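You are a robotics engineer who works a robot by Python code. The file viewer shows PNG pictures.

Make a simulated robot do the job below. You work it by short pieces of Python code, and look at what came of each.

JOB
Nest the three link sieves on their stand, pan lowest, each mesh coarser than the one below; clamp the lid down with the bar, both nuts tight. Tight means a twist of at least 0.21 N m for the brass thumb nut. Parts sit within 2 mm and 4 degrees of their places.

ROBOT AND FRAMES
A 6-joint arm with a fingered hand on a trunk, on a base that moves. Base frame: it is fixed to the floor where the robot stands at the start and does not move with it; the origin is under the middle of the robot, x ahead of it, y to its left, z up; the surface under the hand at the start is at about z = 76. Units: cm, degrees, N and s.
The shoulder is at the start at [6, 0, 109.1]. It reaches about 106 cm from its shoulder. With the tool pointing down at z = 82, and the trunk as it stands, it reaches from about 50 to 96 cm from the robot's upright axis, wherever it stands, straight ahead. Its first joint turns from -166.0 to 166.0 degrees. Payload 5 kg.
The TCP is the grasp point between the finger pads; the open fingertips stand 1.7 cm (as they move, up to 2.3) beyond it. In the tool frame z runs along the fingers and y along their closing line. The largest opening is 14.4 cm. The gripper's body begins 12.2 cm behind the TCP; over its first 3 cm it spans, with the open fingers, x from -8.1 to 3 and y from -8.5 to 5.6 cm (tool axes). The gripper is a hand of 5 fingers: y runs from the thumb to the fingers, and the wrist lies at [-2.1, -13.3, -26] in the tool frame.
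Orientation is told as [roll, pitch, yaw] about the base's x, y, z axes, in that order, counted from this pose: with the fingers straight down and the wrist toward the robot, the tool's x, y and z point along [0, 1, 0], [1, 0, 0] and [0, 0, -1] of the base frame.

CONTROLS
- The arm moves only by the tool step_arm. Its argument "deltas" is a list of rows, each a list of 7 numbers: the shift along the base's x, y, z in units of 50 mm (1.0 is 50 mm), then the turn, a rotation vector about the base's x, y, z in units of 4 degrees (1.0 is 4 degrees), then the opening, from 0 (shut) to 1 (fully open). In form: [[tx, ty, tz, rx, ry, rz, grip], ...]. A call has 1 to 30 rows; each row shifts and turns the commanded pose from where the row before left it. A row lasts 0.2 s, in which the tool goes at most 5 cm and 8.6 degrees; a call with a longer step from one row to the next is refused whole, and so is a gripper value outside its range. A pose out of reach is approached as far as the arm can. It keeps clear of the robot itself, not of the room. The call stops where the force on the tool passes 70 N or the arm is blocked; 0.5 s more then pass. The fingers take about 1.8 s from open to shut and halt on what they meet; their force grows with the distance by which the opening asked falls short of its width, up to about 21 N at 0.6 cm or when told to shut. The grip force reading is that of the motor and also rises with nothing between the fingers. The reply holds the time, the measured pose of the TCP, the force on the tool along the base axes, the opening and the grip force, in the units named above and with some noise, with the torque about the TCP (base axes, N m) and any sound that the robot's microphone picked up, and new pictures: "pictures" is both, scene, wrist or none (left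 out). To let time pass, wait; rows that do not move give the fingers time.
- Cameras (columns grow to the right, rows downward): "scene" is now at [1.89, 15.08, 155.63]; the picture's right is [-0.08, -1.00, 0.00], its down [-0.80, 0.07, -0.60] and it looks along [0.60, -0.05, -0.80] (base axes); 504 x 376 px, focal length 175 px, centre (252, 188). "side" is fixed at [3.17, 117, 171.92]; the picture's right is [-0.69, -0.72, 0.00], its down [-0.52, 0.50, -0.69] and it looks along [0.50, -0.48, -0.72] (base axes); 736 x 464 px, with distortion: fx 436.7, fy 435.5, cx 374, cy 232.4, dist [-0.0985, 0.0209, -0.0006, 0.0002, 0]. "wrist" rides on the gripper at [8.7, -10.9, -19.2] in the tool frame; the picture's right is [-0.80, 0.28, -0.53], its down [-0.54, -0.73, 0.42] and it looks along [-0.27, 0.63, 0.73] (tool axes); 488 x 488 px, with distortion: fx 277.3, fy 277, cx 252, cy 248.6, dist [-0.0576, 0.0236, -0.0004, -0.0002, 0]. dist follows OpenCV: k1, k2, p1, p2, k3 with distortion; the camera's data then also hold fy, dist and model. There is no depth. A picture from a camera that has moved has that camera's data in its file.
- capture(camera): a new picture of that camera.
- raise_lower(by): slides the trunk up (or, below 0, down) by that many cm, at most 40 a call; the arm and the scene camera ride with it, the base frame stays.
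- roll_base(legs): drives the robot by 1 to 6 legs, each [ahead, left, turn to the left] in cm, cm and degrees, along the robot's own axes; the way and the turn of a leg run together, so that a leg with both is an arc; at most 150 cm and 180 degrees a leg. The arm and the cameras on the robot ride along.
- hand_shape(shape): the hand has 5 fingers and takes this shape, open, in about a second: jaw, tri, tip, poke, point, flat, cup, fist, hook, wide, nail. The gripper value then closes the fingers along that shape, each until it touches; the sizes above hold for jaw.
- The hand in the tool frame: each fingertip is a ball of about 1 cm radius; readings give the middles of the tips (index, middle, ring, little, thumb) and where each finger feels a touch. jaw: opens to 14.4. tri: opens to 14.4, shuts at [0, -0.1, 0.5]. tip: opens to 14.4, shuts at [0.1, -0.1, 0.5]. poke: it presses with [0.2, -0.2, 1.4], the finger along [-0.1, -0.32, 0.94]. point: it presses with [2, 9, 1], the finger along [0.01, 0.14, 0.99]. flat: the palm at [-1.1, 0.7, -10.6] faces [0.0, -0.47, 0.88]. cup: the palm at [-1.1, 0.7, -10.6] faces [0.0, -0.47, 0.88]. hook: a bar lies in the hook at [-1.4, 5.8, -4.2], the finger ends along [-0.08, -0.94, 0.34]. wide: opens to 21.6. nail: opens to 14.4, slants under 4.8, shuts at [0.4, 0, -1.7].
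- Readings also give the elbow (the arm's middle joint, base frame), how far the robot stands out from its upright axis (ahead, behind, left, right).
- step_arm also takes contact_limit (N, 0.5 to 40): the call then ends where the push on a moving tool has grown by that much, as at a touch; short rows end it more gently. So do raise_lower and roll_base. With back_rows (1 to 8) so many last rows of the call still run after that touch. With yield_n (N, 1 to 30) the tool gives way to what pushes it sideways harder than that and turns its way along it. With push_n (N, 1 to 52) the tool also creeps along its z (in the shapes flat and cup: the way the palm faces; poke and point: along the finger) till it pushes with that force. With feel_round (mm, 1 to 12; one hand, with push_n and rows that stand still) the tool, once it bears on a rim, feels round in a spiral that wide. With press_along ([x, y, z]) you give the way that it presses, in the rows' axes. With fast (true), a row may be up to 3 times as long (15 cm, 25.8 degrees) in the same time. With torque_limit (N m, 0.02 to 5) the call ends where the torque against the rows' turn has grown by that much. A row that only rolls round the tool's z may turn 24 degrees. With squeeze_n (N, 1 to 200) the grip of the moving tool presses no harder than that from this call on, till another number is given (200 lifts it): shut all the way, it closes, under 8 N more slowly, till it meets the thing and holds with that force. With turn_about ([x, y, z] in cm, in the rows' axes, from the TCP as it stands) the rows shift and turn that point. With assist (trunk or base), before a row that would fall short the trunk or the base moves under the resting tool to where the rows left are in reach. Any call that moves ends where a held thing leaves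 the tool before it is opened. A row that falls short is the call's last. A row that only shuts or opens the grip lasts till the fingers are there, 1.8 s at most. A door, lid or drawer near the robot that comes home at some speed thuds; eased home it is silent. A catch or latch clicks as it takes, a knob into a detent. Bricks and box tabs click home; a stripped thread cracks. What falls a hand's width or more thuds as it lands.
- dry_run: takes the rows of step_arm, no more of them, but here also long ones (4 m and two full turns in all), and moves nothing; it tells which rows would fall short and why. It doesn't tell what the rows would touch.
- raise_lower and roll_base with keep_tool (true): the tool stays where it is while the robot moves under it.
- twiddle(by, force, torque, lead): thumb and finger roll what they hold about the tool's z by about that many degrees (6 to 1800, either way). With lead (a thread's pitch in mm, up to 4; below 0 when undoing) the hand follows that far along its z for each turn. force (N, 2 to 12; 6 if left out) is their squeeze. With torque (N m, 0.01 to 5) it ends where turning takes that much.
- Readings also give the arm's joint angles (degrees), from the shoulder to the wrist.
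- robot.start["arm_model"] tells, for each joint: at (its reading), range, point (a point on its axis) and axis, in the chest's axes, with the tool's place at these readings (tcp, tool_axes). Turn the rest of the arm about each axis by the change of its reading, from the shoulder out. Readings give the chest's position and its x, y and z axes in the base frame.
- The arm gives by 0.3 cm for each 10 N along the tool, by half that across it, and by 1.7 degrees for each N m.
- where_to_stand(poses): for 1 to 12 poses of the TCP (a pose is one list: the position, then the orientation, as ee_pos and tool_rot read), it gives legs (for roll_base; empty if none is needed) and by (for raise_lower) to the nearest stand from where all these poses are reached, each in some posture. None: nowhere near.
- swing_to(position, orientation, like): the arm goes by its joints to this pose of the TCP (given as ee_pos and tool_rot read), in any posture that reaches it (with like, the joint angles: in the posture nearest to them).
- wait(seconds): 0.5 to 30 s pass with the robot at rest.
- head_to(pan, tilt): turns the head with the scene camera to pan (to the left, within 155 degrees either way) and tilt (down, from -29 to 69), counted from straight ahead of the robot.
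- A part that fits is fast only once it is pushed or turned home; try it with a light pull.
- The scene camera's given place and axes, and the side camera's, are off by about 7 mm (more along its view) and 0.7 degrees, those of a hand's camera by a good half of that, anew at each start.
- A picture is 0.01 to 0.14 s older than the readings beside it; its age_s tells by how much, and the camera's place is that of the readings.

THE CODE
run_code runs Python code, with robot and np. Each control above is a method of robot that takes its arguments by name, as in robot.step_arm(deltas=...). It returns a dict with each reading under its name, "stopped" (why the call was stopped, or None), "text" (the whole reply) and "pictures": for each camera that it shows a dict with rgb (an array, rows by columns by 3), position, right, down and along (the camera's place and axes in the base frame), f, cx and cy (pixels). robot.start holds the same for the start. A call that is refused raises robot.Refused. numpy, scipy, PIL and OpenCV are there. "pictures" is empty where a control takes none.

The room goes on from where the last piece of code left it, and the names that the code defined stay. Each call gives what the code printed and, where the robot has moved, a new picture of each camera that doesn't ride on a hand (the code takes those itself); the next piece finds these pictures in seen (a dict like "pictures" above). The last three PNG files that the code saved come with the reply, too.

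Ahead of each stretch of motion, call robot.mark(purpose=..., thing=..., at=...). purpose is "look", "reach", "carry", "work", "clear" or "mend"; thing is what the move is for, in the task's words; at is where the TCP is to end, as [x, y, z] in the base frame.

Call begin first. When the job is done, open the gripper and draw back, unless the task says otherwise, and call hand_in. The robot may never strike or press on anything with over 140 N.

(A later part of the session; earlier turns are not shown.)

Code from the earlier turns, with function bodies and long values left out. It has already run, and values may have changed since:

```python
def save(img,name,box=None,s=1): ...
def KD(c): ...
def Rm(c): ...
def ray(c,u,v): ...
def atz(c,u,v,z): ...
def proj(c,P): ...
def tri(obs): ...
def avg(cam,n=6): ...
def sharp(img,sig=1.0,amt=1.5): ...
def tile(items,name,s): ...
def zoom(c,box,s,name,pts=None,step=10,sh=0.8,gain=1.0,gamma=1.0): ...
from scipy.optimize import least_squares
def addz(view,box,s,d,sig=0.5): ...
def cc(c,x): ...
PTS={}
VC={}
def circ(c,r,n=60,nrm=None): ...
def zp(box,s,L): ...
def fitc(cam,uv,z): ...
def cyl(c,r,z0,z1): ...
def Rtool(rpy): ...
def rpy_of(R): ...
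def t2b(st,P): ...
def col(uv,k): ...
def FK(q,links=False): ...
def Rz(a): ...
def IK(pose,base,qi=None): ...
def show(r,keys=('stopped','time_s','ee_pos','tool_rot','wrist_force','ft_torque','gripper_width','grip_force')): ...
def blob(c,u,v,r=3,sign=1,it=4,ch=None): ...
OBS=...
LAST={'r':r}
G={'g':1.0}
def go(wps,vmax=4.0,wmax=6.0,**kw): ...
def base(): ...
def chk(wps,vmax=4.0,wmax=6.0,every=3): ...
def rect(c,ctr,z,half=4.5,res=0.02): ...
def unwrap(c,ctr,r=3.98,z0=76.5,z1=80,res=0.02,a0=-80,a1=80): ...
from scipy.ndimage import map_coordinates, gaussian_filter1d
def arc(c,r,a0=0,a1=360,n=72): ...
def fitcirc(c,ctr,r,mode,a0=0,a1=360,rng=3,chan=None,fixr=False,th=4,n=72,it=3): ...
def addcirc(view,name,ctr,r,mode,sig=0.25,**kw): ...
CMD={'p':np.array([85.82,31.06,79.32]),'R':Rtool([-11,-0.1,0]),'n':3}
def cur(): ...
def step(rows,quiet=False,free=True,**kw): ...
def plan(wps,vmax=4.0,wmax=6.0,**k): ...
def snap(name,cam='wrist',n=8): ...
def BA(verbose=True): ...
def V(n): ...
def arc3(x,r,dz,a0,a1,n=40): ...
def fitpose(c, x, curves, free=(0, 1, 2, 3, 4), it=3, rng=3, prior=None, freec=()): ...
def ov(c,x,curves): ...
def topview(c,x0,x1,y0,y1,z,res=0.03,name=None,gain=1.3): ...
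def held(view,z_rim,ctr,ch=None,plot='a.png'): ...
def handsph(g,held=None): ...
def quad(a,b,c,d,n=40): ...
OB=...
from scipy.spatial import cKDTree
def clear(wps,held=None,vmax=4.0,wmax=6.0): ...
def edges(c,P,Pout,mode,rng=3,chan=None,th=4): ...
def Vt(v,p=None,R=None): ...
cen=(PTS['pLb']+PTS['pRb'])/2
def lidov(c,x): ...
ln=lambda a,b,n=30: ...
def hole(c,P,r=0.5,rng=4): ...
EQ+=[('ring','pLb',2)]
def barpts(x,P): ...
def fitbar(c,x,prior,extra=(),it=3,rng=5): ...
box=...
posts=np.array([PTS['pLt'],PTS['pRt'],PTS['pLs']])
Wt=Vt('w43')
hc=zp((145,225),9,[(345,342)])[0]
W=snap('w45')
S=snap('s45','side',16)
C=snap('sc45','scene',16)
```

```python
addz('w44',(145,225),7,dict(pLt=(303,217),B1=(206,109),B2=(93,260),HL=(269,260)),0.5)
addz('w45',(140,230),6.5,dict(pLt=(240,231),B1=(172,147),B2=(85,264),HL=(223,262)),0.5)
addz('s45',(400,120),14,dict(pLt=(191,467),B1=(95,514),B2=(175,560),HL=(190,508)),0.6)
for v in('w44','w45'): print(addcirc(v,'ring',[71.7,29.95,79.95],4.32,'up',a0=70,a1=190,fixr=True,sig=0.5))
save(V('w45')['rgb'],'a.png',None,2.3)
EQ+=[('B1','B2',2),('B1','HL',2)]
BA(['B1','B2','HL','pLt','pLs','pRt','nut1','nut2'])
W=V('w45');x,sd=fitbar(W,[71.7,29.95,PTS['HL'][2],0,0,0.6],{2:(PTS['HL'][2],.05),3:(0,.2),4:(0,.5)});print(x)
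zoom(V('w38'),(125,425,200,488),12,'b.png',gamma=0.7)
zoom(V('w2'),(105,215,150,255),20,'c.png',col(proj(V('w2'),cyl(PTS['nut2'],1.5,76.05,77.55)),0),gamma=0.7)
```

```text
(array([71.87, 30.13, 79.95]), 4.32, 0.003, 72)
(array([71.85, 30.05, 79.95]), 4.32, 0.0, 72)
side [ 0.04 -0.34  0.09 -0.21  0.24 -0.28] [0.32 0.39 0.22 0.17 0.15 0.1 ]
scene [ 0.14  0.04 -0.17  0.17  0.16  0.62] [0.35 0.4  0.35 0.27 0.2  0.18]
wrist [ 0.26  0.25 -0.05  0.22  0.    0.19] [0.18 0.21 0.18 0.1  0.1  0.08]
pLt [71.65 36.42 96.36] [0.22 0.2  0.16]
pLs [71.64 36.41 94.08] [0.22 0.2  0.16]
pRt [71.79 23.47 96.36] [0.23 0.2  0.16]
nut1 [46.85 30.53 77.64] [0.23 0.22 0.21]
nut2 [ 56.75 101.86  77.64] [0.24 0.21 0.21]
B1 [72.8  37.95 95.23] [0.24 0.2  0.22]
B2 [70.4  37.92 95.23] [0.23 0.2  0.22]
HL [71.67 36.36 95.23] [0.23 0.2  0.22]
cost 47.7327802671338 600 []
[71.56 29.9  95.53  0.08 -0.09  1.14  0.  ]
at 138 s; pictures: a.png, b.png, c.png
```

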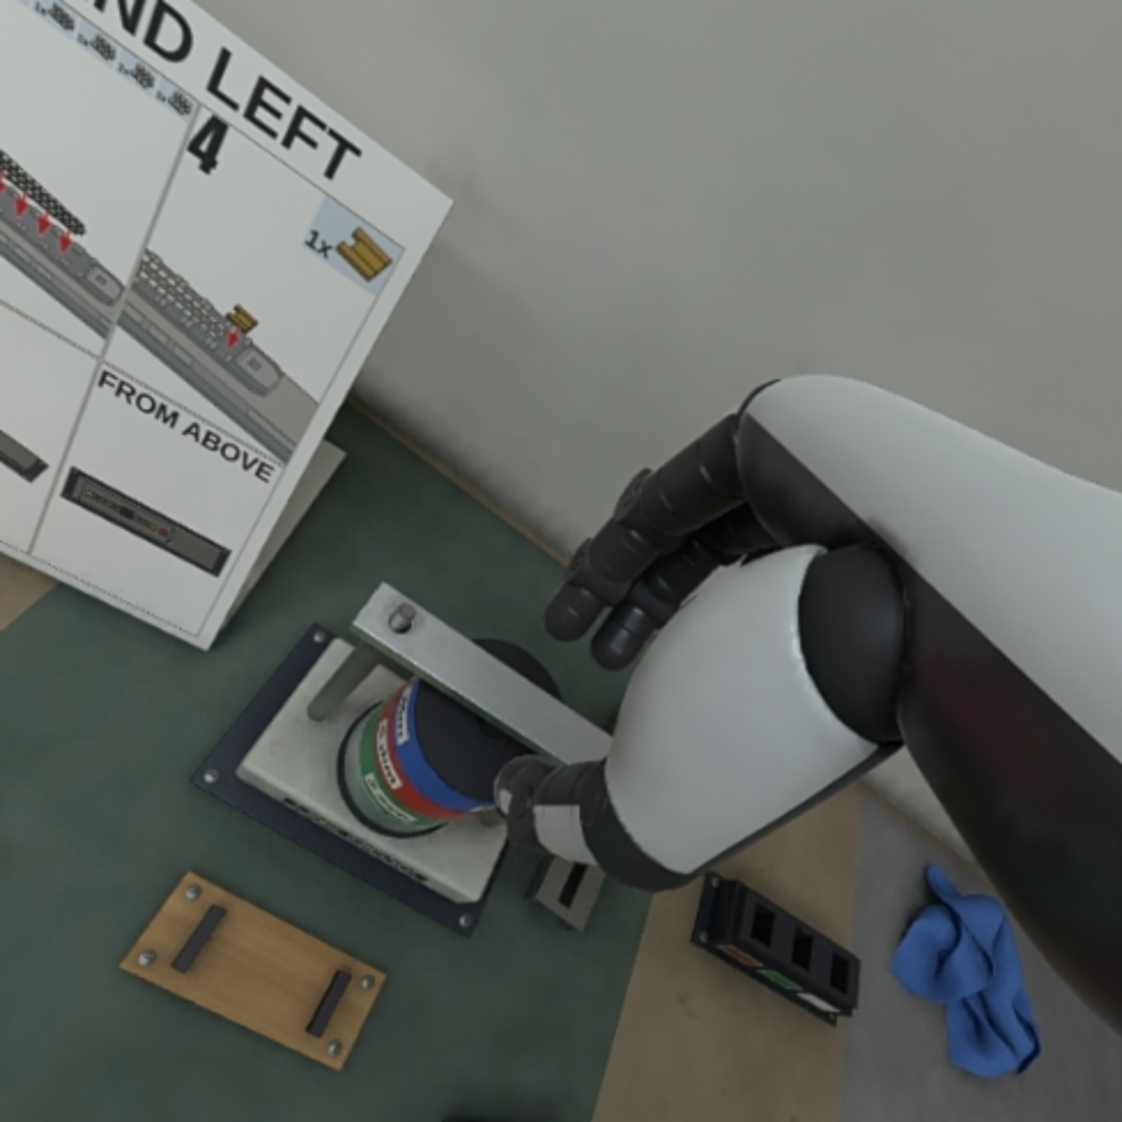

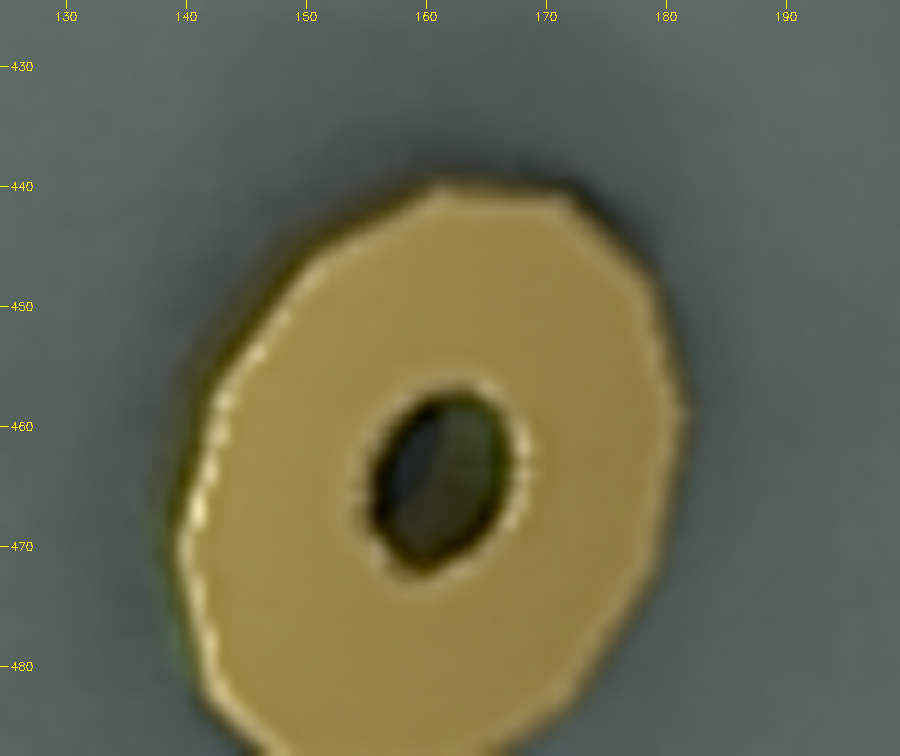

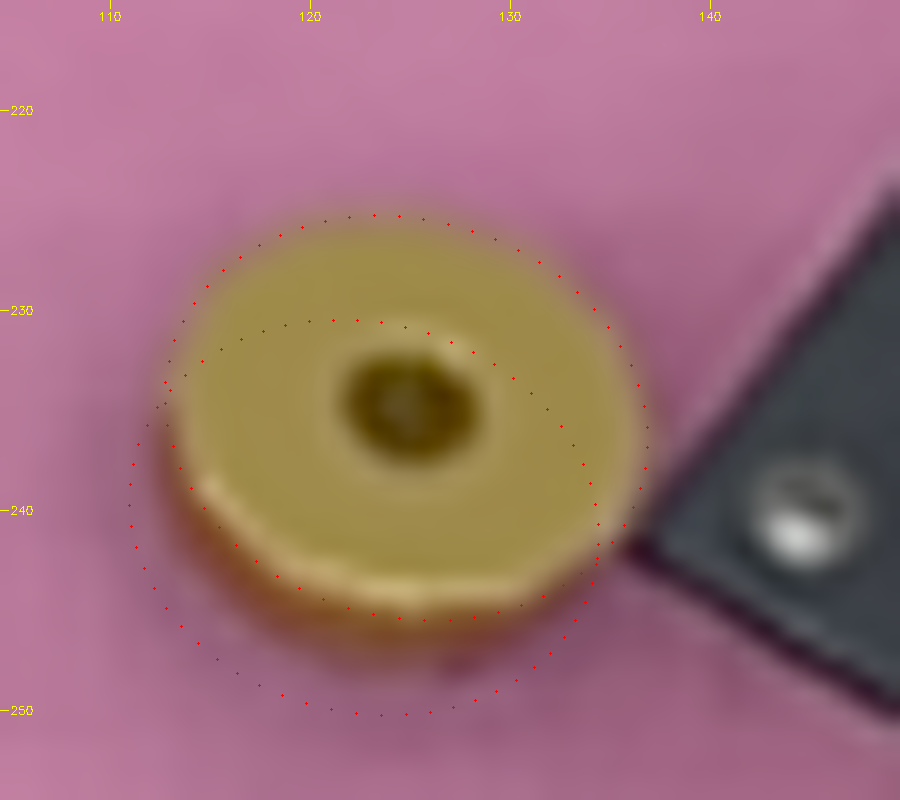

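```python
W9=V('w9');zs=np.arange(94.3,96.2,0.01);P=np.array([[PTS['pLt'][0]-0.22,PTS['pLt'][1]+0.27,z] for z in zs]);uv=proj(W9,P)
g=map_coordinates(W9['rgb'].mean(2),[uv[:,1],uv[:,0]],order=3);g=g-gaussian_filter1d(g,15)
fs=np.arange(3,12,0.02);a=[abs((g*np.exp(2j*np.pi*f*zs)).sum()) for f in fs];print('pitch mm',10/fs[np.argmax(a)])
OBS.append(('w38','nut1',*zp((125,425),12,[(440,482)])[0],0.7));BA(['nut1'])
robot.mark(purpose='reach',thing='brass thumb nut',at=[46.85,30.55,77.7])
r=robot.hand_shape(shape='tip');LAST['r']=r;G['g']=1.0;print(r['text'])
```

```text
pitch mm 1.275510204081632
side [ 0.04 -0.34  0.09 -0.2   0.24 -0.28] [0.32 0.38 0.22 0.17 0.14 0.1 ]
scene [ 0.14  0.04 -0.17  0.17  0.16  0.62] [0.35 0.4  0.35 0.27 0.2  0.18]
wrist [ 0.26  0.25 -0.04  0.22  0.    0.19] [0.18 0.21 0.18 0.1  0.1  0.08]
nut1 [46.84 30.53 77.65] [0.22 0.2  0.2 ]
cost 47.738120335916896 602 []
time_s: 138.7
ee_pos: [70.03, 30.05, 100.76]
tool_rot: [-0.1, 0.3, 3.9]
wrist_force: [-0.6, -0.5, 0.6]
ft_torque: [-0.03, 0.0, 0.01]
gripper_width: 13.54
grip_force: 0.0
shape: tip
fingertips: [[0.03, 7.91, 0.53], [-1.34, -0.56, -6.42], [-3.54, -1.15, -7.24], [-5.22, -1.27, -8.28], [-0.03, -8.21, 0.31]]
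joint angles: [33.8, 15.1, 0.0, 73.9, 3.5, 73.4, -63.4]
elbow: [22.54, 49.3, 122.47]
trunk travel left (down, up): [-30.1, 28.9]
robot x, y, heading: [5.59, 56.63, 0.5]
stands out: [73.1, 31.9, 31.9, 36.2]
chest position: [5.68, 56.63, 89.2]
chest axes: [[0.9999, 0.0124, -0.0009], [-0.0124, 0.9999, 0.0004], [0.0009, -0.0004, 1.0]]
head pan, tilt: [-4.8, 53.2]
at 139 s; pictures: scene, side
```

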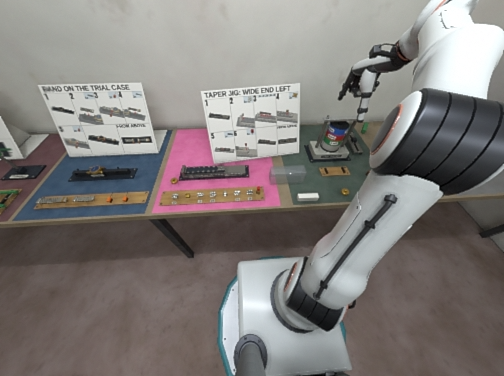

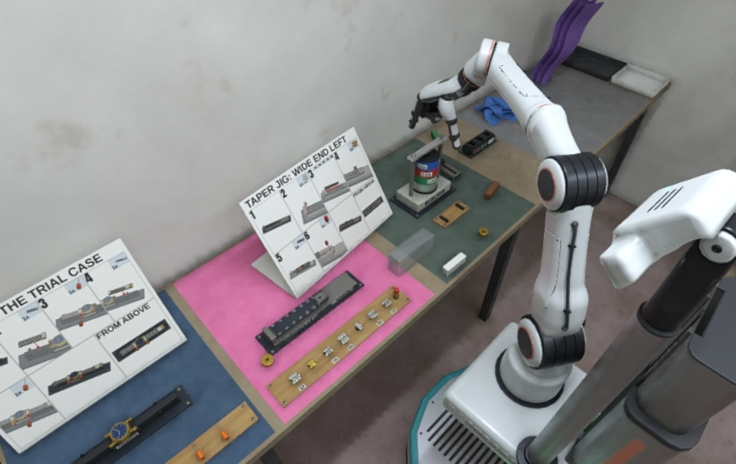

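```python
vx=np.array([atz(V('w38'),u,v,77.62) for u,v in zp((125,425),12,[(440,185),(570,197),(648,275),(687,408),(660,560),(578,695),(205,700),(180,545),(218,395),(310,262)])])
s=least_squares(lambda x:np.hypot(vx[:,0]-x[0],vx[:,1]-x[1])-x[2],[46.8,30.5,1.5]);print(s.x)
ang=np.degrees(np.arctan2(vx[:,1]-s.x[1],vx[:,0]-s.x[0]));print(ang%30)
va=np.degrees(np.angle(np.exp(1j*np.radians(ang)*12).mean()))/12;yaw1=(va+15+20)%30-20;print('vertex',va,'yaw',yaw1)
_hs=handsph
def handsph(g,held=None):
    Sx=_hs(g,held);keep=[i for i in range(len(Sx)) if not(5<=i<20)]
    cur_=[[x,y,z,1.25] for x in(-1.5,-3.7,-5.7) for y,z in((-.8,-6.6),(1.5,-5),(4,-5.5),(5,-9))]
    return np.vstack([Sx[keep],cur_])
OB['bar']=quad([70.45,37.9,95.3],[70.6,21.9,95.3],[73,21.9,95.3],[72.85,37.9,95.3]);OT={k:cKDTree(v) for k,v in OB.items()}
wps=[([62,30.3,100.8],[0,0,0.7*4+0.3*yaw1],0.75),([51,30.5,94],[0,0,yaw1*0.8],0.45),([46.85,30.53,81.5],[0,0,yaw1],0.35)]
clear(wps);chk(wps,every=4)
r=go(wps,vmax=3.8);print(r['fingertips'])
W=snap('w46')
zoom(W,(170,230,320,390),6.5,'a.png',col(proj(Vt('w46'),circ(PTS['nut1'],1.5)),0),gamma=0.7)
```

```text
[46.86 30.51  1.49]
[29.47 27.37  0.07 29.63  0.24  1.33 27.71 27.87  0.49  0.9 ]
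vertex -0.48458371607823797 yaw -15.484583716078234
postL 5.4 [ 64.8  30.3 100.8] [0.9 7.1 0.5]
postR 7.2 [ 64.8  30.3 100.8] [0.9 7.1 0.5]
stack 5.0 [ 64.8  30.3 100.8] [0.9 7.1 0.5]
bar 3.7 [ 64.8  30.3 100.8] [0.9 7.1 0.5]
[ 70.   30.2 100.8  -0.    0.1   4.    1. ] [ 33.  15.  74.   4.  73. -63.] 0.0 j6 [ 57.  27. 127.] 0.119
[ 58.5  30.4 100.    0.    0.   -5.    0.7] [ 40.  -3.  97.   6.  66. -60.] 0.0 j6 [ 45.  29. 126.] 0.142
[ 48.4  30.5  89.1   0.    0.  -14.4   0.4] [ 47. -16. 125.  15.  50. -61.] 0.0 j6 [ 35.  32. 115.] 0.104
[ 46.8  30.5  81.5   0.    0.  -15.5   0.4] [ 49. -14. 134.  26.  39. -69.] 0.0 j6 [ 33.  32. 108.] 0.085
11 rows
{'stopped': None, 'time_s': 142.5, 'ee_pos': [46.76, 30.62, 81.39], 'tool_rot': [0.2, 0.2, -15.3], 'wrist_force': [-0.3, -0.7, -0.1], 'ft_torque': [0.01, -0.02, 0.03], 'gripper_width': 5.15, 'grip_force': 0.1}
  dev [-0.09  0.09 -0.11] [0.25 0.14 0.18] est [46.83 30.55 81.47] [  0.05   0.05 -15.44] {}
[[0.04, 3.51, 0.44], [-1.16, -0.47, -6.7], [-3.52, -1.04, -7.8], [-5.12, -1.2, -8.73], [0.05, -3.59, 0.32]]
at 142 s; pictures: scene, side, a.png
```

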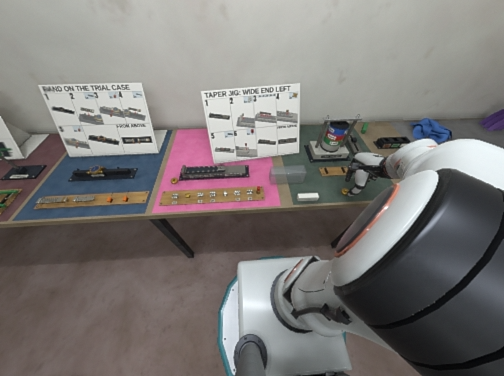

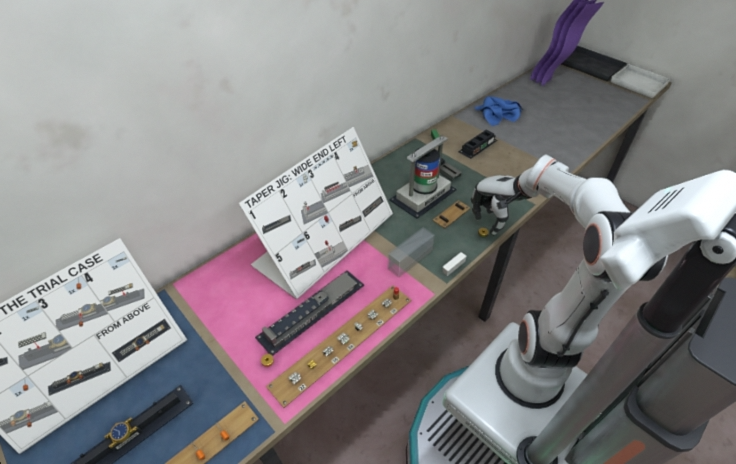

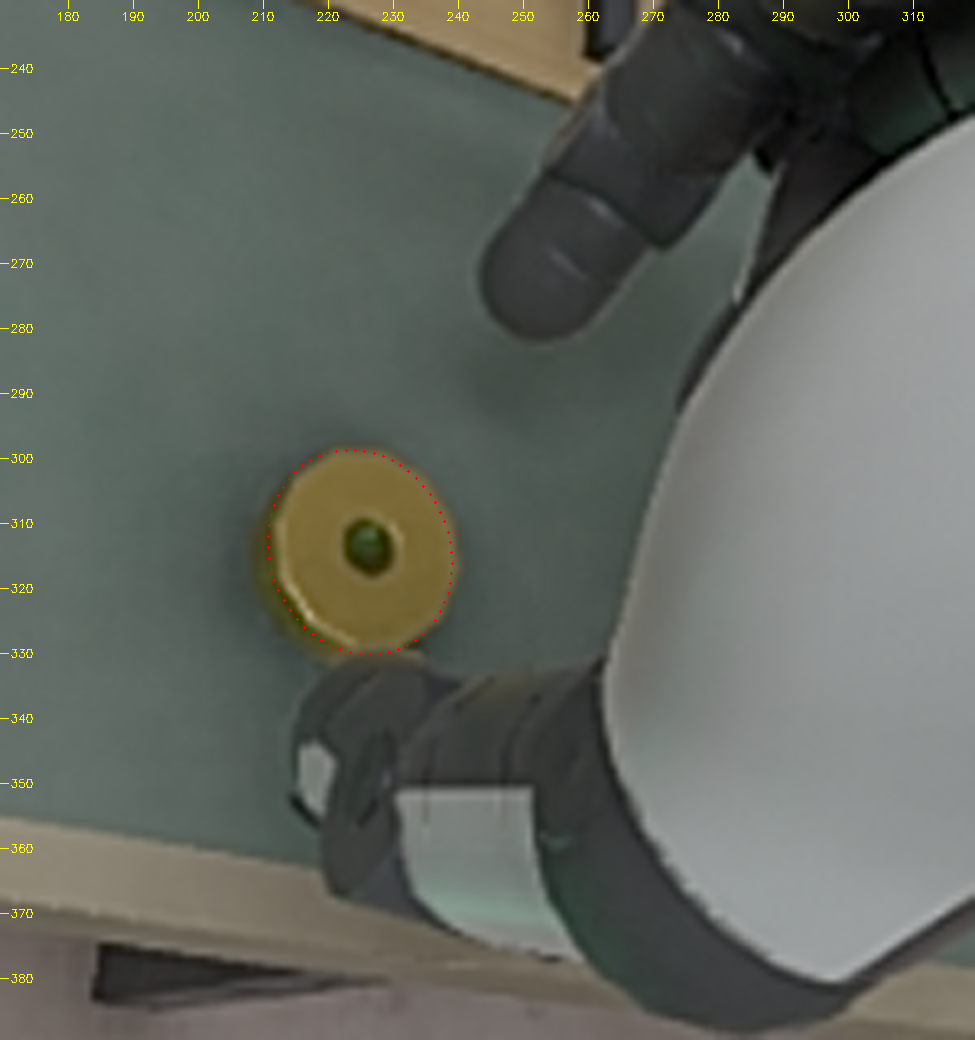

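```python
def nuthole(c,P,rng=4,r=0.42,a0=0,a1=360): 
    x,rr,e,uv=fitcirc(c,P,r,('up',[1,0,0]),rng=rng,n=30,a0=a0,a1=a1,th=2);return x,rr,e,len(uv)
h=nuthole(V('w46'),PTS['nut1']);print(h,nuthole(Vt('w46'),PTS['nut1']))
OBS.append(('w46','nut1',*proj(V('w46'),h[0])[0],0.4));BA(['nut1'])
Wt=Vt('w46');n1=nuthole(Wt,PTS['nut1'])[0];print(n1)
zoom(Wt,(200,290,250,340),18,'b.png',col(proj(Wt,circ(n1,1.47)),0)+col(proj(Wt,circ(n1-[0,0,.8],1.47)),1)+col(proj(Wt,circ(n1-[0,0,1.0],1.47)),2),gamma=0.6)
```

```text
(array([46.91, 30.64, 77.65]), 0.414, 0.01, 30) (array([46.91, 30.44, 77.65]), 0.415, 0.008, 30)
side [ 0.05 -0.37  0.13 -0.22  0.25 -0.29] [0.32 0.39 0.21 0.17 0.14 0.1 ]
scene [ 0.15  0.02 -0.14  0.14  0.15  0.62] [0.35 0.4  0.35 0.27 0.2  0.18]
wrist [ 0.32  0.22  0.01  0.22 -0.01  0.18] [0.17 0.19 0.17 0.1  0.1  0.08]
nut1 [46.93 30.51 77.66] [0.2  0.19 0.2 ]
cost 48.09826601914823 610 []
[46.96 30.38 77.66]
at 142 s; pictures: b.png
```

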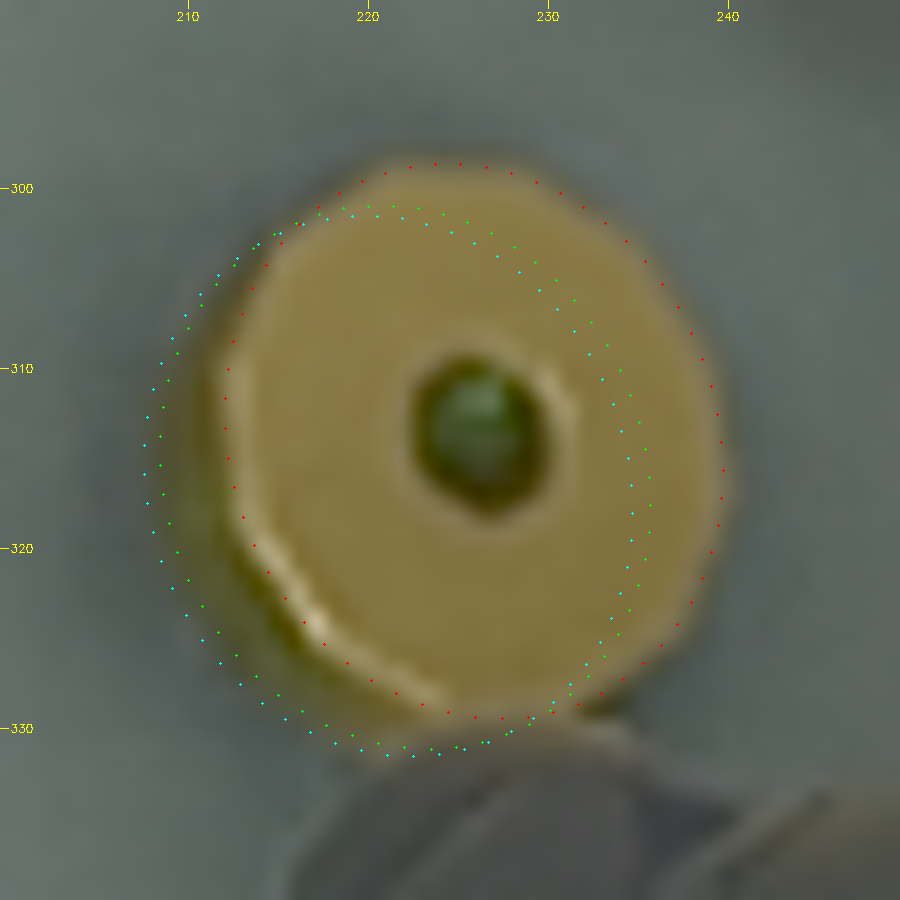

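```python
robot.mark(purpose='reach',thing='brass thumb nut',at=[46.93,30.42,77.6])
r=go([([46.93,30.42,79.2],[0,0,yaw1],0.33),([46.93,30.42,77.6],None,0.30)],vmax=0.7,contact_limit=3)
W=snap('w47');Wt=Vt('w47');h=nuthole(Wt,PTS['nut1']);print(h,(h[0]-CMD['p'])@CMD['R'],r['fingertips'])
zoom(W,(205,255,295,355),10,'a.png',col(proj(Wt,circ(h[0],1.47)),0)+col(proj(Wt,CMD['p']+np.array(r['fingertips'])@CMD['R'].T),1),gamma=0.7)
```

```text
{'stopped': "stopped in row 8: the force on the tool changed by as much as was asked; the commanded pose now lies on the row's line, as far along as the tool got", 'time_s': 145.0, 'ee_pos': [47.12, 30.44, 77.76], 'tool_rot': [0.4, 0.1, -15.4], 'wrist_force': [-0.8, 1.1, 1.9], 'ft_torque': [0.0, -0.06, 0.01], 'gripper_width': 4.3, 'grip_force': 0.0}
  dev [0.19 0.02 0.16] [ 0.41 -0.01  0.08] est [47.12 30.44 77.76] [  0.4   0.1 -15.4] {'touch': [[0.42, 3.39, 1.79], None, None, None, None]}
(array([47.01, 30.49, 77.66]), 0.413, 0.008, 30) [ 0.02 -0.12  0.1 ] [[-0.02, 3.08, 0.62], [-1.23, -0.64, -6.69], [-3.52, -1.04, -7.8], [-5.18, -1.18, -8.84], [0.05, -3.27, 0.44]]
at 145 s; pictures: scene, side, a.png
```

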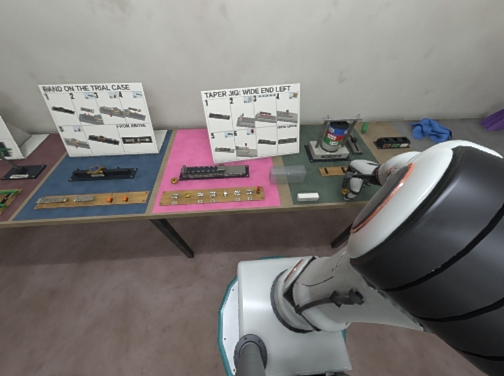

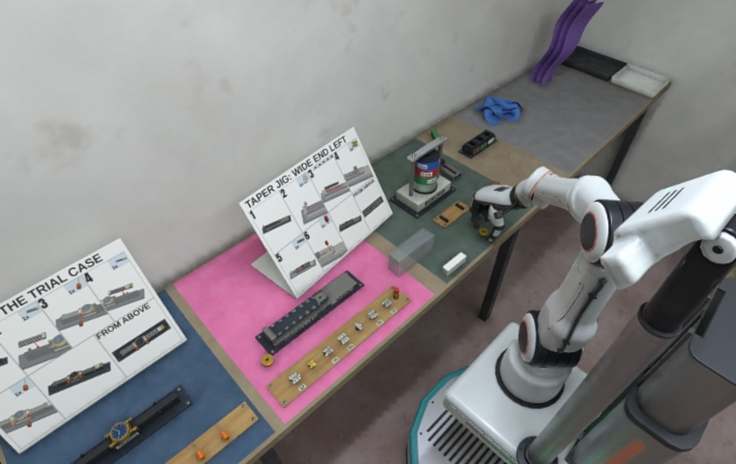

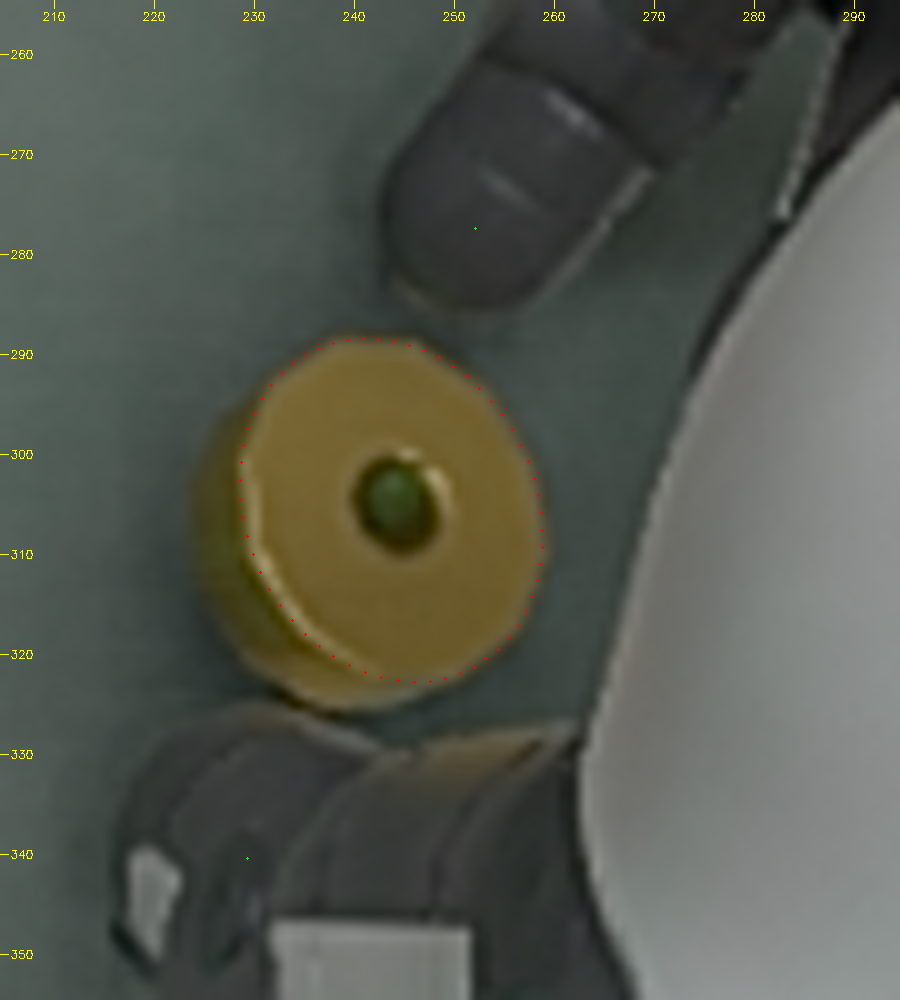

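```python
r=step([[-0.02,0.004,0.02,0,0,0,0.25],[0,0,0,0,0,0,0.0],[0,0,0,0,0,0,0.0]],squeeze_n=8);print(r['fingertips'])
W=snap('w48');Wt=Vt('w48');h=nuthole(Wt,PTS['nut1']);print(h,(h[0]-CMD['p'])@CMD['R']);zg=CMD['p'][2]
zoom(W,(205,255,295,355),8,'b.png',gamma=0.7)
if r['grip_force']>5 and 2.4<r['gripper_width']<3.2:
    robot.mark(purpose='carry',thing='brass thumb nut',at=[71.8,23.47,98.2])
    wps=[([47.2,30.3,82],[0,0,yaw1]),([54,28,95],[0,0,-14]),([65,24.8,101.3],[0,0,-12]),([71.2,23.6,101],[0,0,-10]),([71.8,23.47,99.6],[0,0,-10])]
    clear(wps,[[0,0,1,1.5]]);chk(wps,every=5)
    r=go(wps,vmax=3.5);print(r['fingertips'])
    W=snap('w49');S=snap('s49','side',16);C=snap('sc49','scene',16)
    zoom(W,(130,200,300,380),6,'a.png',gamma=0.7)
    save(np.hstack([zoom(S,(415,105,465,155),15,None,gamma=0.8),zoom(C,(338,88,383,133),16,None,gamma=0.8)][:1]),'c.png')
```

```text
{'stopped': None, 'time_s': 146.3, 'ee_pos': [46.74, 30.48, 77.81], 'tool_rot': [0.3, 0.2, -15.4], 'wrist_force': [-0.2, 1.5, 0.2], 'ft_torque': [0.01, -0.03, -0.01], 'gripper_width': 3.13, 'grip_force': 7.6}
  dev [-0.28  0.02 -0.05] [-0.07  0.12  0.  ] est [46.88 30.47 77.84] [  0.35   0.15 -15.4 ] {'mean force': [0.15, -0.21, 0.32], 'touch': [[-0.07, 1.49, 0.49], None, None, None, [-0.01, -1.52, 0.27]]}
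[[0.13, 2.13, 0.48], [-1.22, -0.55, -8.14], [-3.59, -0.86, -9.12], [-5.21, -0.9, -9.87], [0.02, -2.41, 0.34]]
(array([46.88, 30.5 , 77.66]), 0.417, 0.008, 30) [ 0.03 -0.01  0.18]
postR 1.1 [71.8 23.5 99.6] [0. 0. 1.]
stack 5.2 [71.8 23.5 99.6] [0. 0. 1.]
bar 1.8 [71.8 23.5 99.6] [0. 0. 1.]
[ 46.9  30.5  77.8   0.4   0.2 -15.4   0. ] [ 49. -10. 136.  34.  34. -75.] 0.0 j6 [ 33.  32. 104.] 0.076
[ 51.2  28.9  91.6   0.    0.  -14.6   0. ] [ 46. -12. 117.  12.  52. -58.] 0.0 j6 [ 38.  30. 118.] 0.111
[ 65.4  24.7 101.3   0.    0.  -11.9   0. ] [ 38.  10.  80.  -0.  67. -49.] 0.0 j6 [ 52.  25. 127.] 0.126
[ 71.8  23.5  99.6   0.    0.  -10.    0. ] [ 36.  21.  68.  -1.  68. -49.] 0.0 j6 [ 58.  24. 126.] 0.11
13 rows
{'stopped': None, 'time_s': 150.4, 'ee_pos': [71.83, 23.42, 99.71], 'tool_rot': [-0.1, -0.3, -10.3], 'wrist_force': [0.1, 0.6, -0.9], 'ft_torque': [-0.03, 0.05, 0.02], 'gripper_width': 2.78, 'grip_force': 7.9}
  dev [ 0.03 -0.05  0.11] [-0.15 -0.28 -0.3 ] est [71.81 23.45 99.64] [ -0.03  -0.1  -10.1 ] {'touch': [[-0.23, 1.41, 0.47], None, None, None, [-0.18, -1.67, 0.35]]}
[[0.03, 2.1, 0.49], [-1.18, -0.28, -8.43], [-3.53, -0.6, -9.29], [-5.35, -0.85, -10.0], [-0.16, -2.44, 0.5]]
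at 150 s; pictures: scene, side, b.png, a.png, c.png
```

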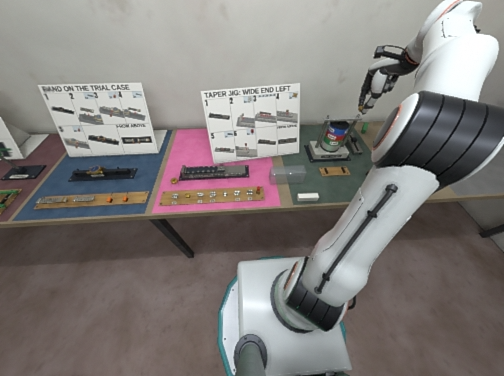

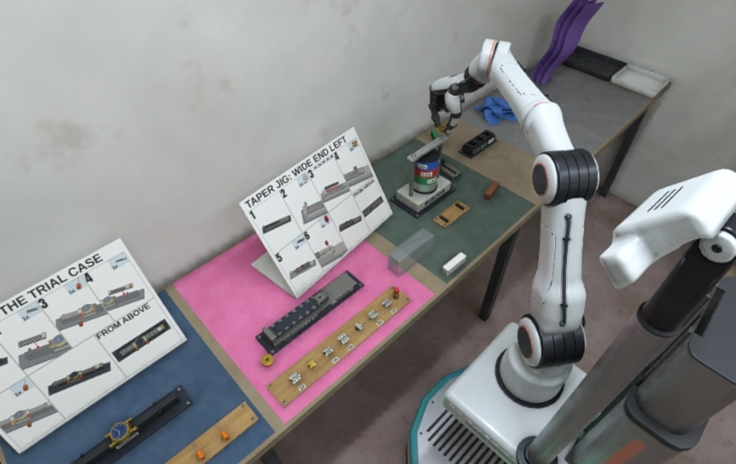

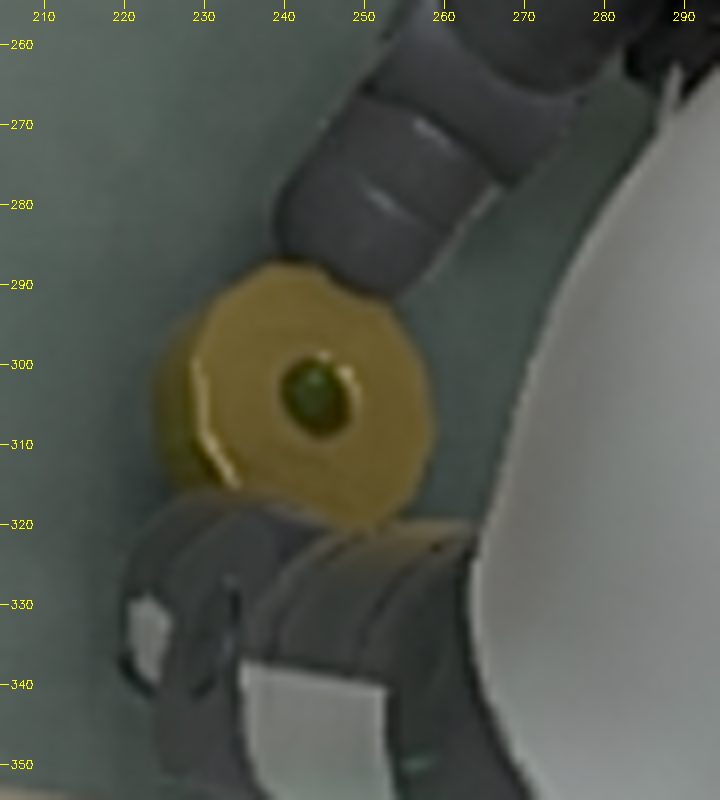

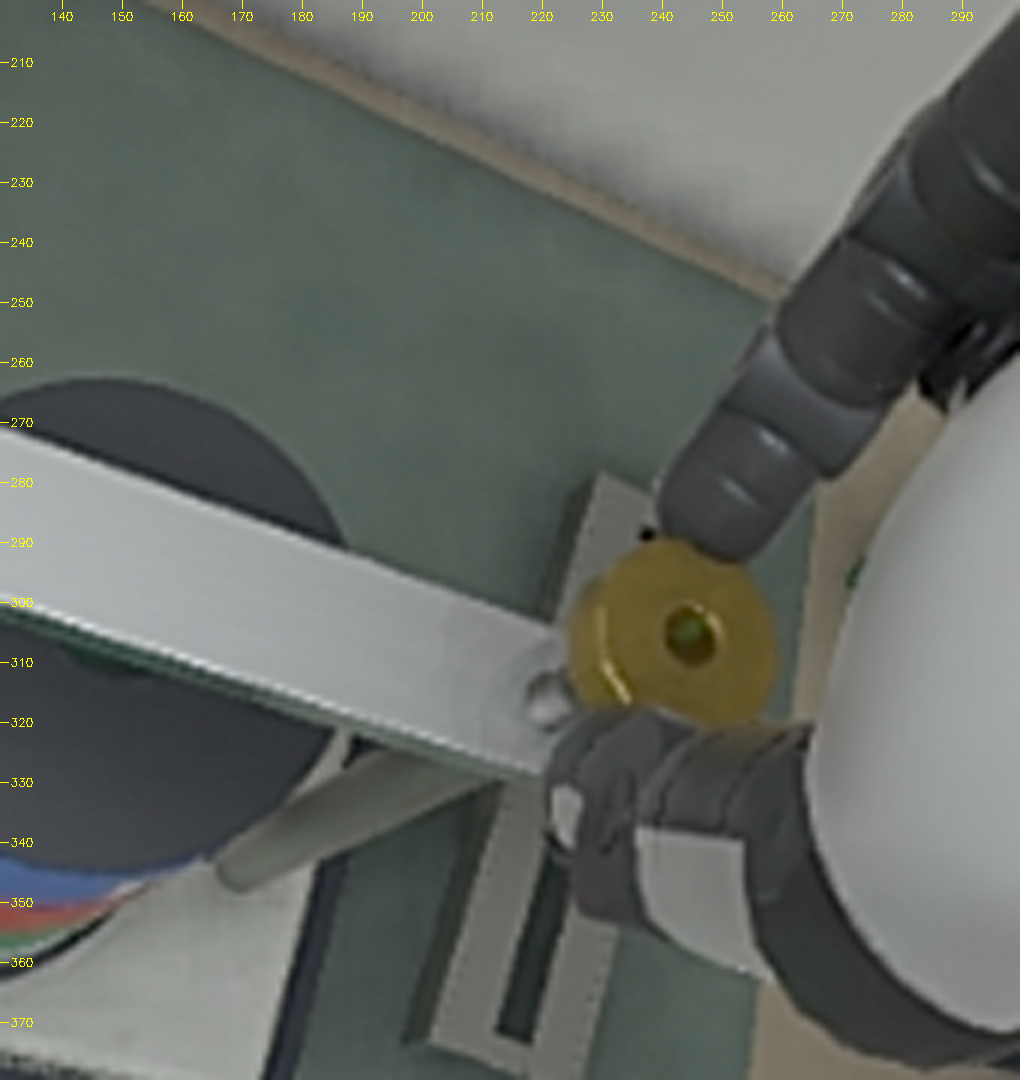

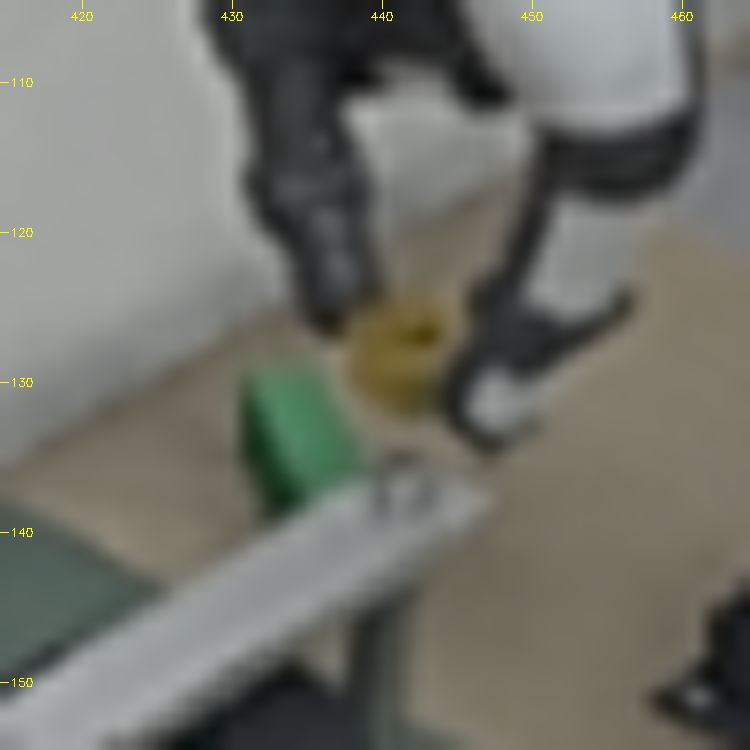

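```python
W=V('w49')
names=['pLt','B1','B2','HL','pRb','pRt','sFL','sFR','sBL','cFL','cFR','pLb']
zoom(W,(20,200,260,440),4.6,'a.png',col(proj(W,[PTS[n] for n in names]),0),gamma=0.75)
print(dict(zip(names,np.round(proj(W,[PTS[n] for n in names]),1).tolist())))
NB=('down',[.5,.5,-1])
cvn=[[1.46,0,-110,-20,NB,2],[1.46,-0.95,70,140,NB,2],[0.415,0,0,360,('up',[1,0,0]),2]]
x48,cv48,e,n=fitpose(Vt('w48'),[46.88,30.5,77.66,0,0],cvn,free=(0,1),freec=[(0,0),(1,1)]);print(x48,cv48,e,n)
Wt=Vt('w49');z0=CMD['p'][2]-0.18
for fr in((0,1),(0,1,3,4)):
    x49,_,e,n=fitpose(Wt,[71.7,23.4,z0,0,0],cv48,free=fr);print(x49,e,n,(x49[:3]-CMD['p'])@CMD['R'])
save(np.hstack([zoom(Vt('w48'),(215,280,268,330),13,None,ov(Vt('w48'),x48,cv48),gamma=0.7),zoom(Wt,(215,280,268,330),13,None,ov(Wt,x49,cv48),gamma=0.7)]),'b.png')
```

```text
{'pLt': [80.1, 260.6], 'B1': [66.0, 246.5], 'B2': [50.2, 272.5], 'HL': [80.0, 266.3], 'pRb': [171.1, 343.2], 'pRt': [227.4, 313.9], 'sFL': [20.9, 357.4], 'sFR': [169.7, 391.2], 'sBL': [67.4, 276.1], 'cFL': [32.9, 349.5], 'cFR': [171.8, 382.9], 'pLb': [70.3, 313.5]}
[46.87 30.5  77.66  0.    0.  ] [[np.float64(1.458452400658986), 0, -110, -20, ('down', [0.5, 0.5, -1]), 2], [1.46, np.float64(-0.890659760559252), 70, 140, ('down', [0.5, 0.5, -1]), 2], [0.415, 0, 0, 360, ('up', [1, 0, 0]), 2]] 0.009 [22, 17, 90]
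[71.7  23.41 99.46  0.    0.  ] 0.009 [22, 17, 90] [-0.07 -0.11  0.18]
[71.7  23.41 99.46 -1.48  1.8 ] 0.009 [22, 17, 90] [-0.06 -0.11  0.18]
at 150 s; pictures: a.png, b.png
```

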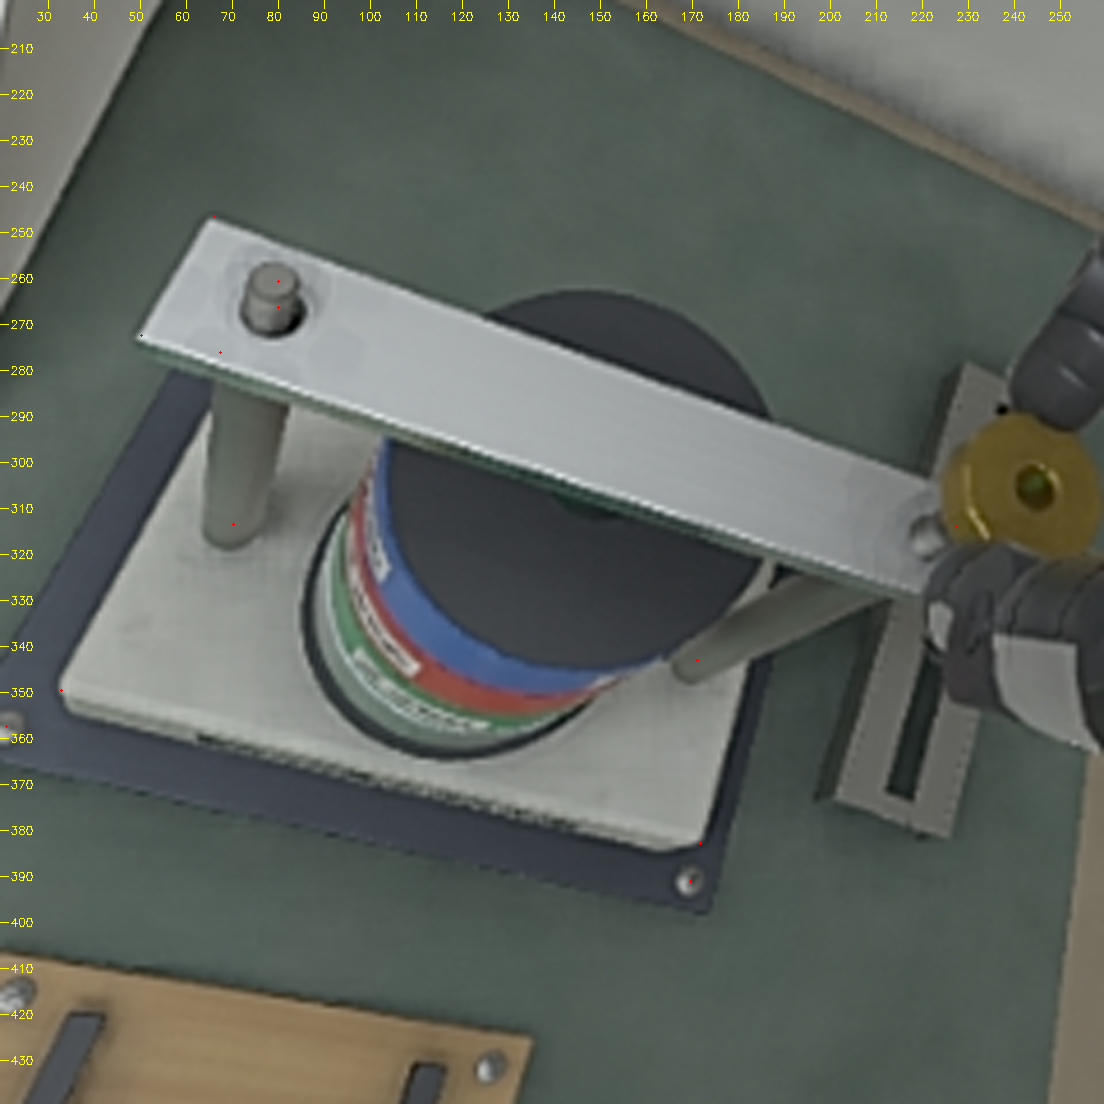

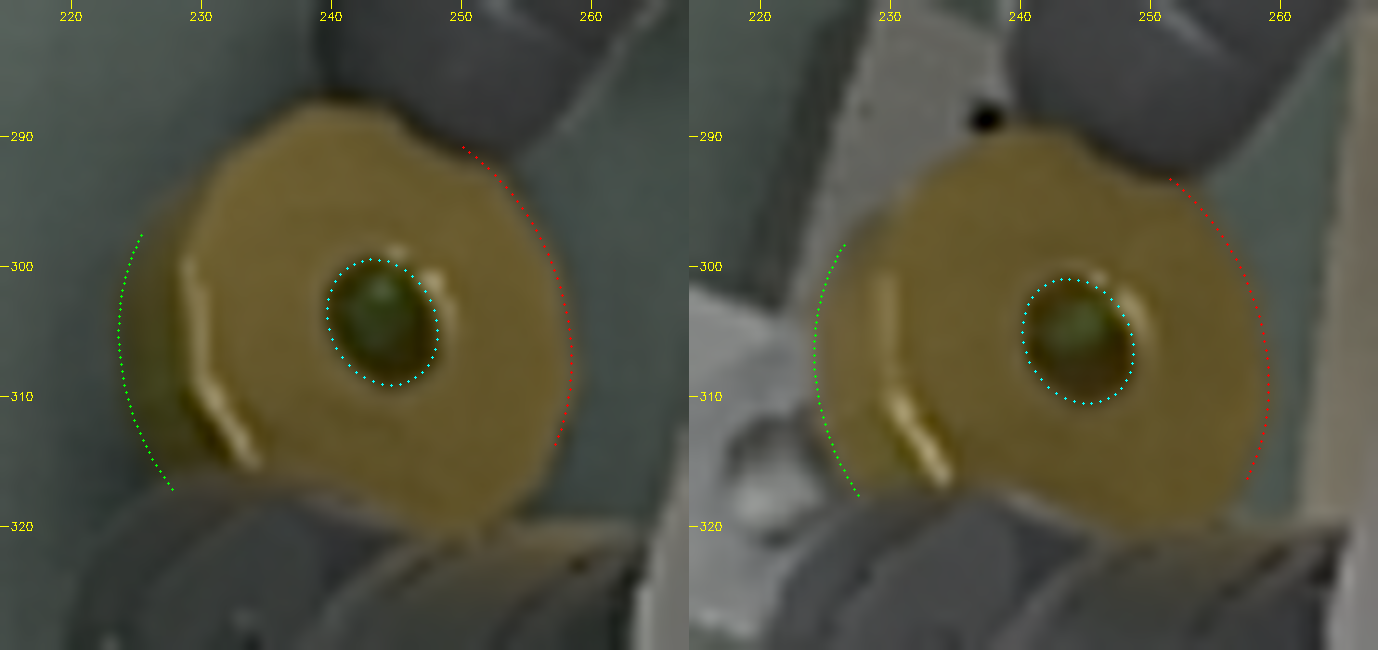

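```python
addz('w49',(20,200),4.6,dict(pLt=(273,282),B1=(211,217),B2=(136,339),HL=(274,310),pLb=(231,526),pRb=(689,668),sFR=(690,882),sFL=(8,725),hsF=(15,997)),0.5)
print(addcirc('w49','ring',[71.7,29.95,79.95],4.32,'up',a0=80,a1=200,fixr=True,sig=0.5))
addz('s49',(415,105),15,dict(pRt=(403,465)),0.5)
BA(['pLt','pRt','pRb','HL'])
W=V('w49');print(VC['w49'],W['position'],Vt('w49')['position'])
print('right hole',atz(W,221.3,316.7,PTS['HL'][2]))
x49,_,e,n=fitpose(W,[71.7,23.4,z0,0,0],cv48,free=(0,1));print('nut',x49, 'TCP',CMD['p'])
x49,_,e,n=fitpose(Vt('w49'),[71.7,23.4,z0,0,0],cv48,free=(0,1));print('nut by tool',x49)
```

```text
(array([71.79, 29.99, 79.95]), 4.32, 0.011, 72)
side [ 0.02 -0.35  0.1  -0.23  0.29 -0.3 ] [0.32 0.38 0.2  0.16 0.14 0.1 ]
scene [ 0.12 -0.   -0.07  0.11  0.19  0.63] [0.35 0.4  0.35 0.27 0.2  0.18]
wrist [0.31 0.1  0.04 0.24 0.06 0.18] [0.16 0.18 0.17 0.09 0.09 0.08]
pRb [71.86 23.61 80.07] [0.19 0.18 0.16]
pLt [71.77 36.49 96.4 ] [0.18 0.17 0.15]
pRt [71.86 23.61 96.4 ] [0.19 0.18 0.16]
HL [71.78 36.43 95.29] [0.19 0.18 0.19]
cost 286.9523618096352 638 [('w8', 'hsF', array([ 2., -4.])), ('w49', 'pRb', array([ 0.9, -1.6])), ('w49', 'hsF', array([-17.3,  36.8]))]
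[ 0.14 -0.05 -0.14  0.04  0.08 -0.03] [ 62.56  33.7  119.1 ] [ 62.56  33.62 118.88]
right hole [71.96 23.49 95.29]
nut [71.93 23.39 99.46  0.    0.  ] TCP [71.81 23.45 99.64]
nut by tool [71.8  23.46 99.46  0.    0.  ]
at 150 s; pictures: none, as the robot has not moved
```

```python
OBS[:]=[o for o in OBS if not(o[0]=='w49' and o[1]=='hsF')]
BA(['pLt','pRt','pRb','HL'])
W=V('w49');print(VC['w49'],W['position'],Vt('w49')['position'])
print('right hole',atz(W,221.3,316.7,PTS['HL'][2]))
x49,_,e,n=fitpose(W,[71.7,23.4,z0,0,0],cv48,free=(0,1));print('nut',x49, 'TCP',CMD['p'])
x49,_,e,n=fitpose(Vt('w49'),[71.7,23.4,z0,0,0],cv48,free=(0,1));print('nut by tool',x49)
```

```text
side [ 0.04 -0.39  0.1  -0.21  0.27 -0.3 ] [0.32 0.38 0.2  0.16 0.14 0.1 ]
scene [ 0.13  0.   -0.11  0.13  0.17  0.62] [0.35 0.4  0.35 0.27 0.2  0.18]
wrist [0.33 0.15 0.01 0.23 0.03 0.18] [0.16 0.17 0.17 0.09 0.09 0.08]
pRb [71.84 23.54 80.06] [0.19 0.18 0.16]
pLt [71.74 36.44 96.41] [0.18 0.17 0.15]
pRt [71.84 23.54 96.41] [0.19 0.18 0.15]
HL [71.76 36.37 95.27] [0.19 0.17 0.19]
cost 55.31416598399383 636 [('w49', 'pRb', array([ 0.9, -1.1]))]
[ 0.06 -0.03 -0.02 -0.03  0.02  0.02] [ 62.54  33.69 118.97] [ 62.51  33.6  118.89]
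right hole [71.95 23.48 95.27]
nut [71.9  23.4  99.46  0.    0.  ] TCP [71.81 23.45 99.64]
nut by tool [71.76 23.43 99.46  0.    0.  ]
at 150 s; pictures: none, as the robot has not moved
```

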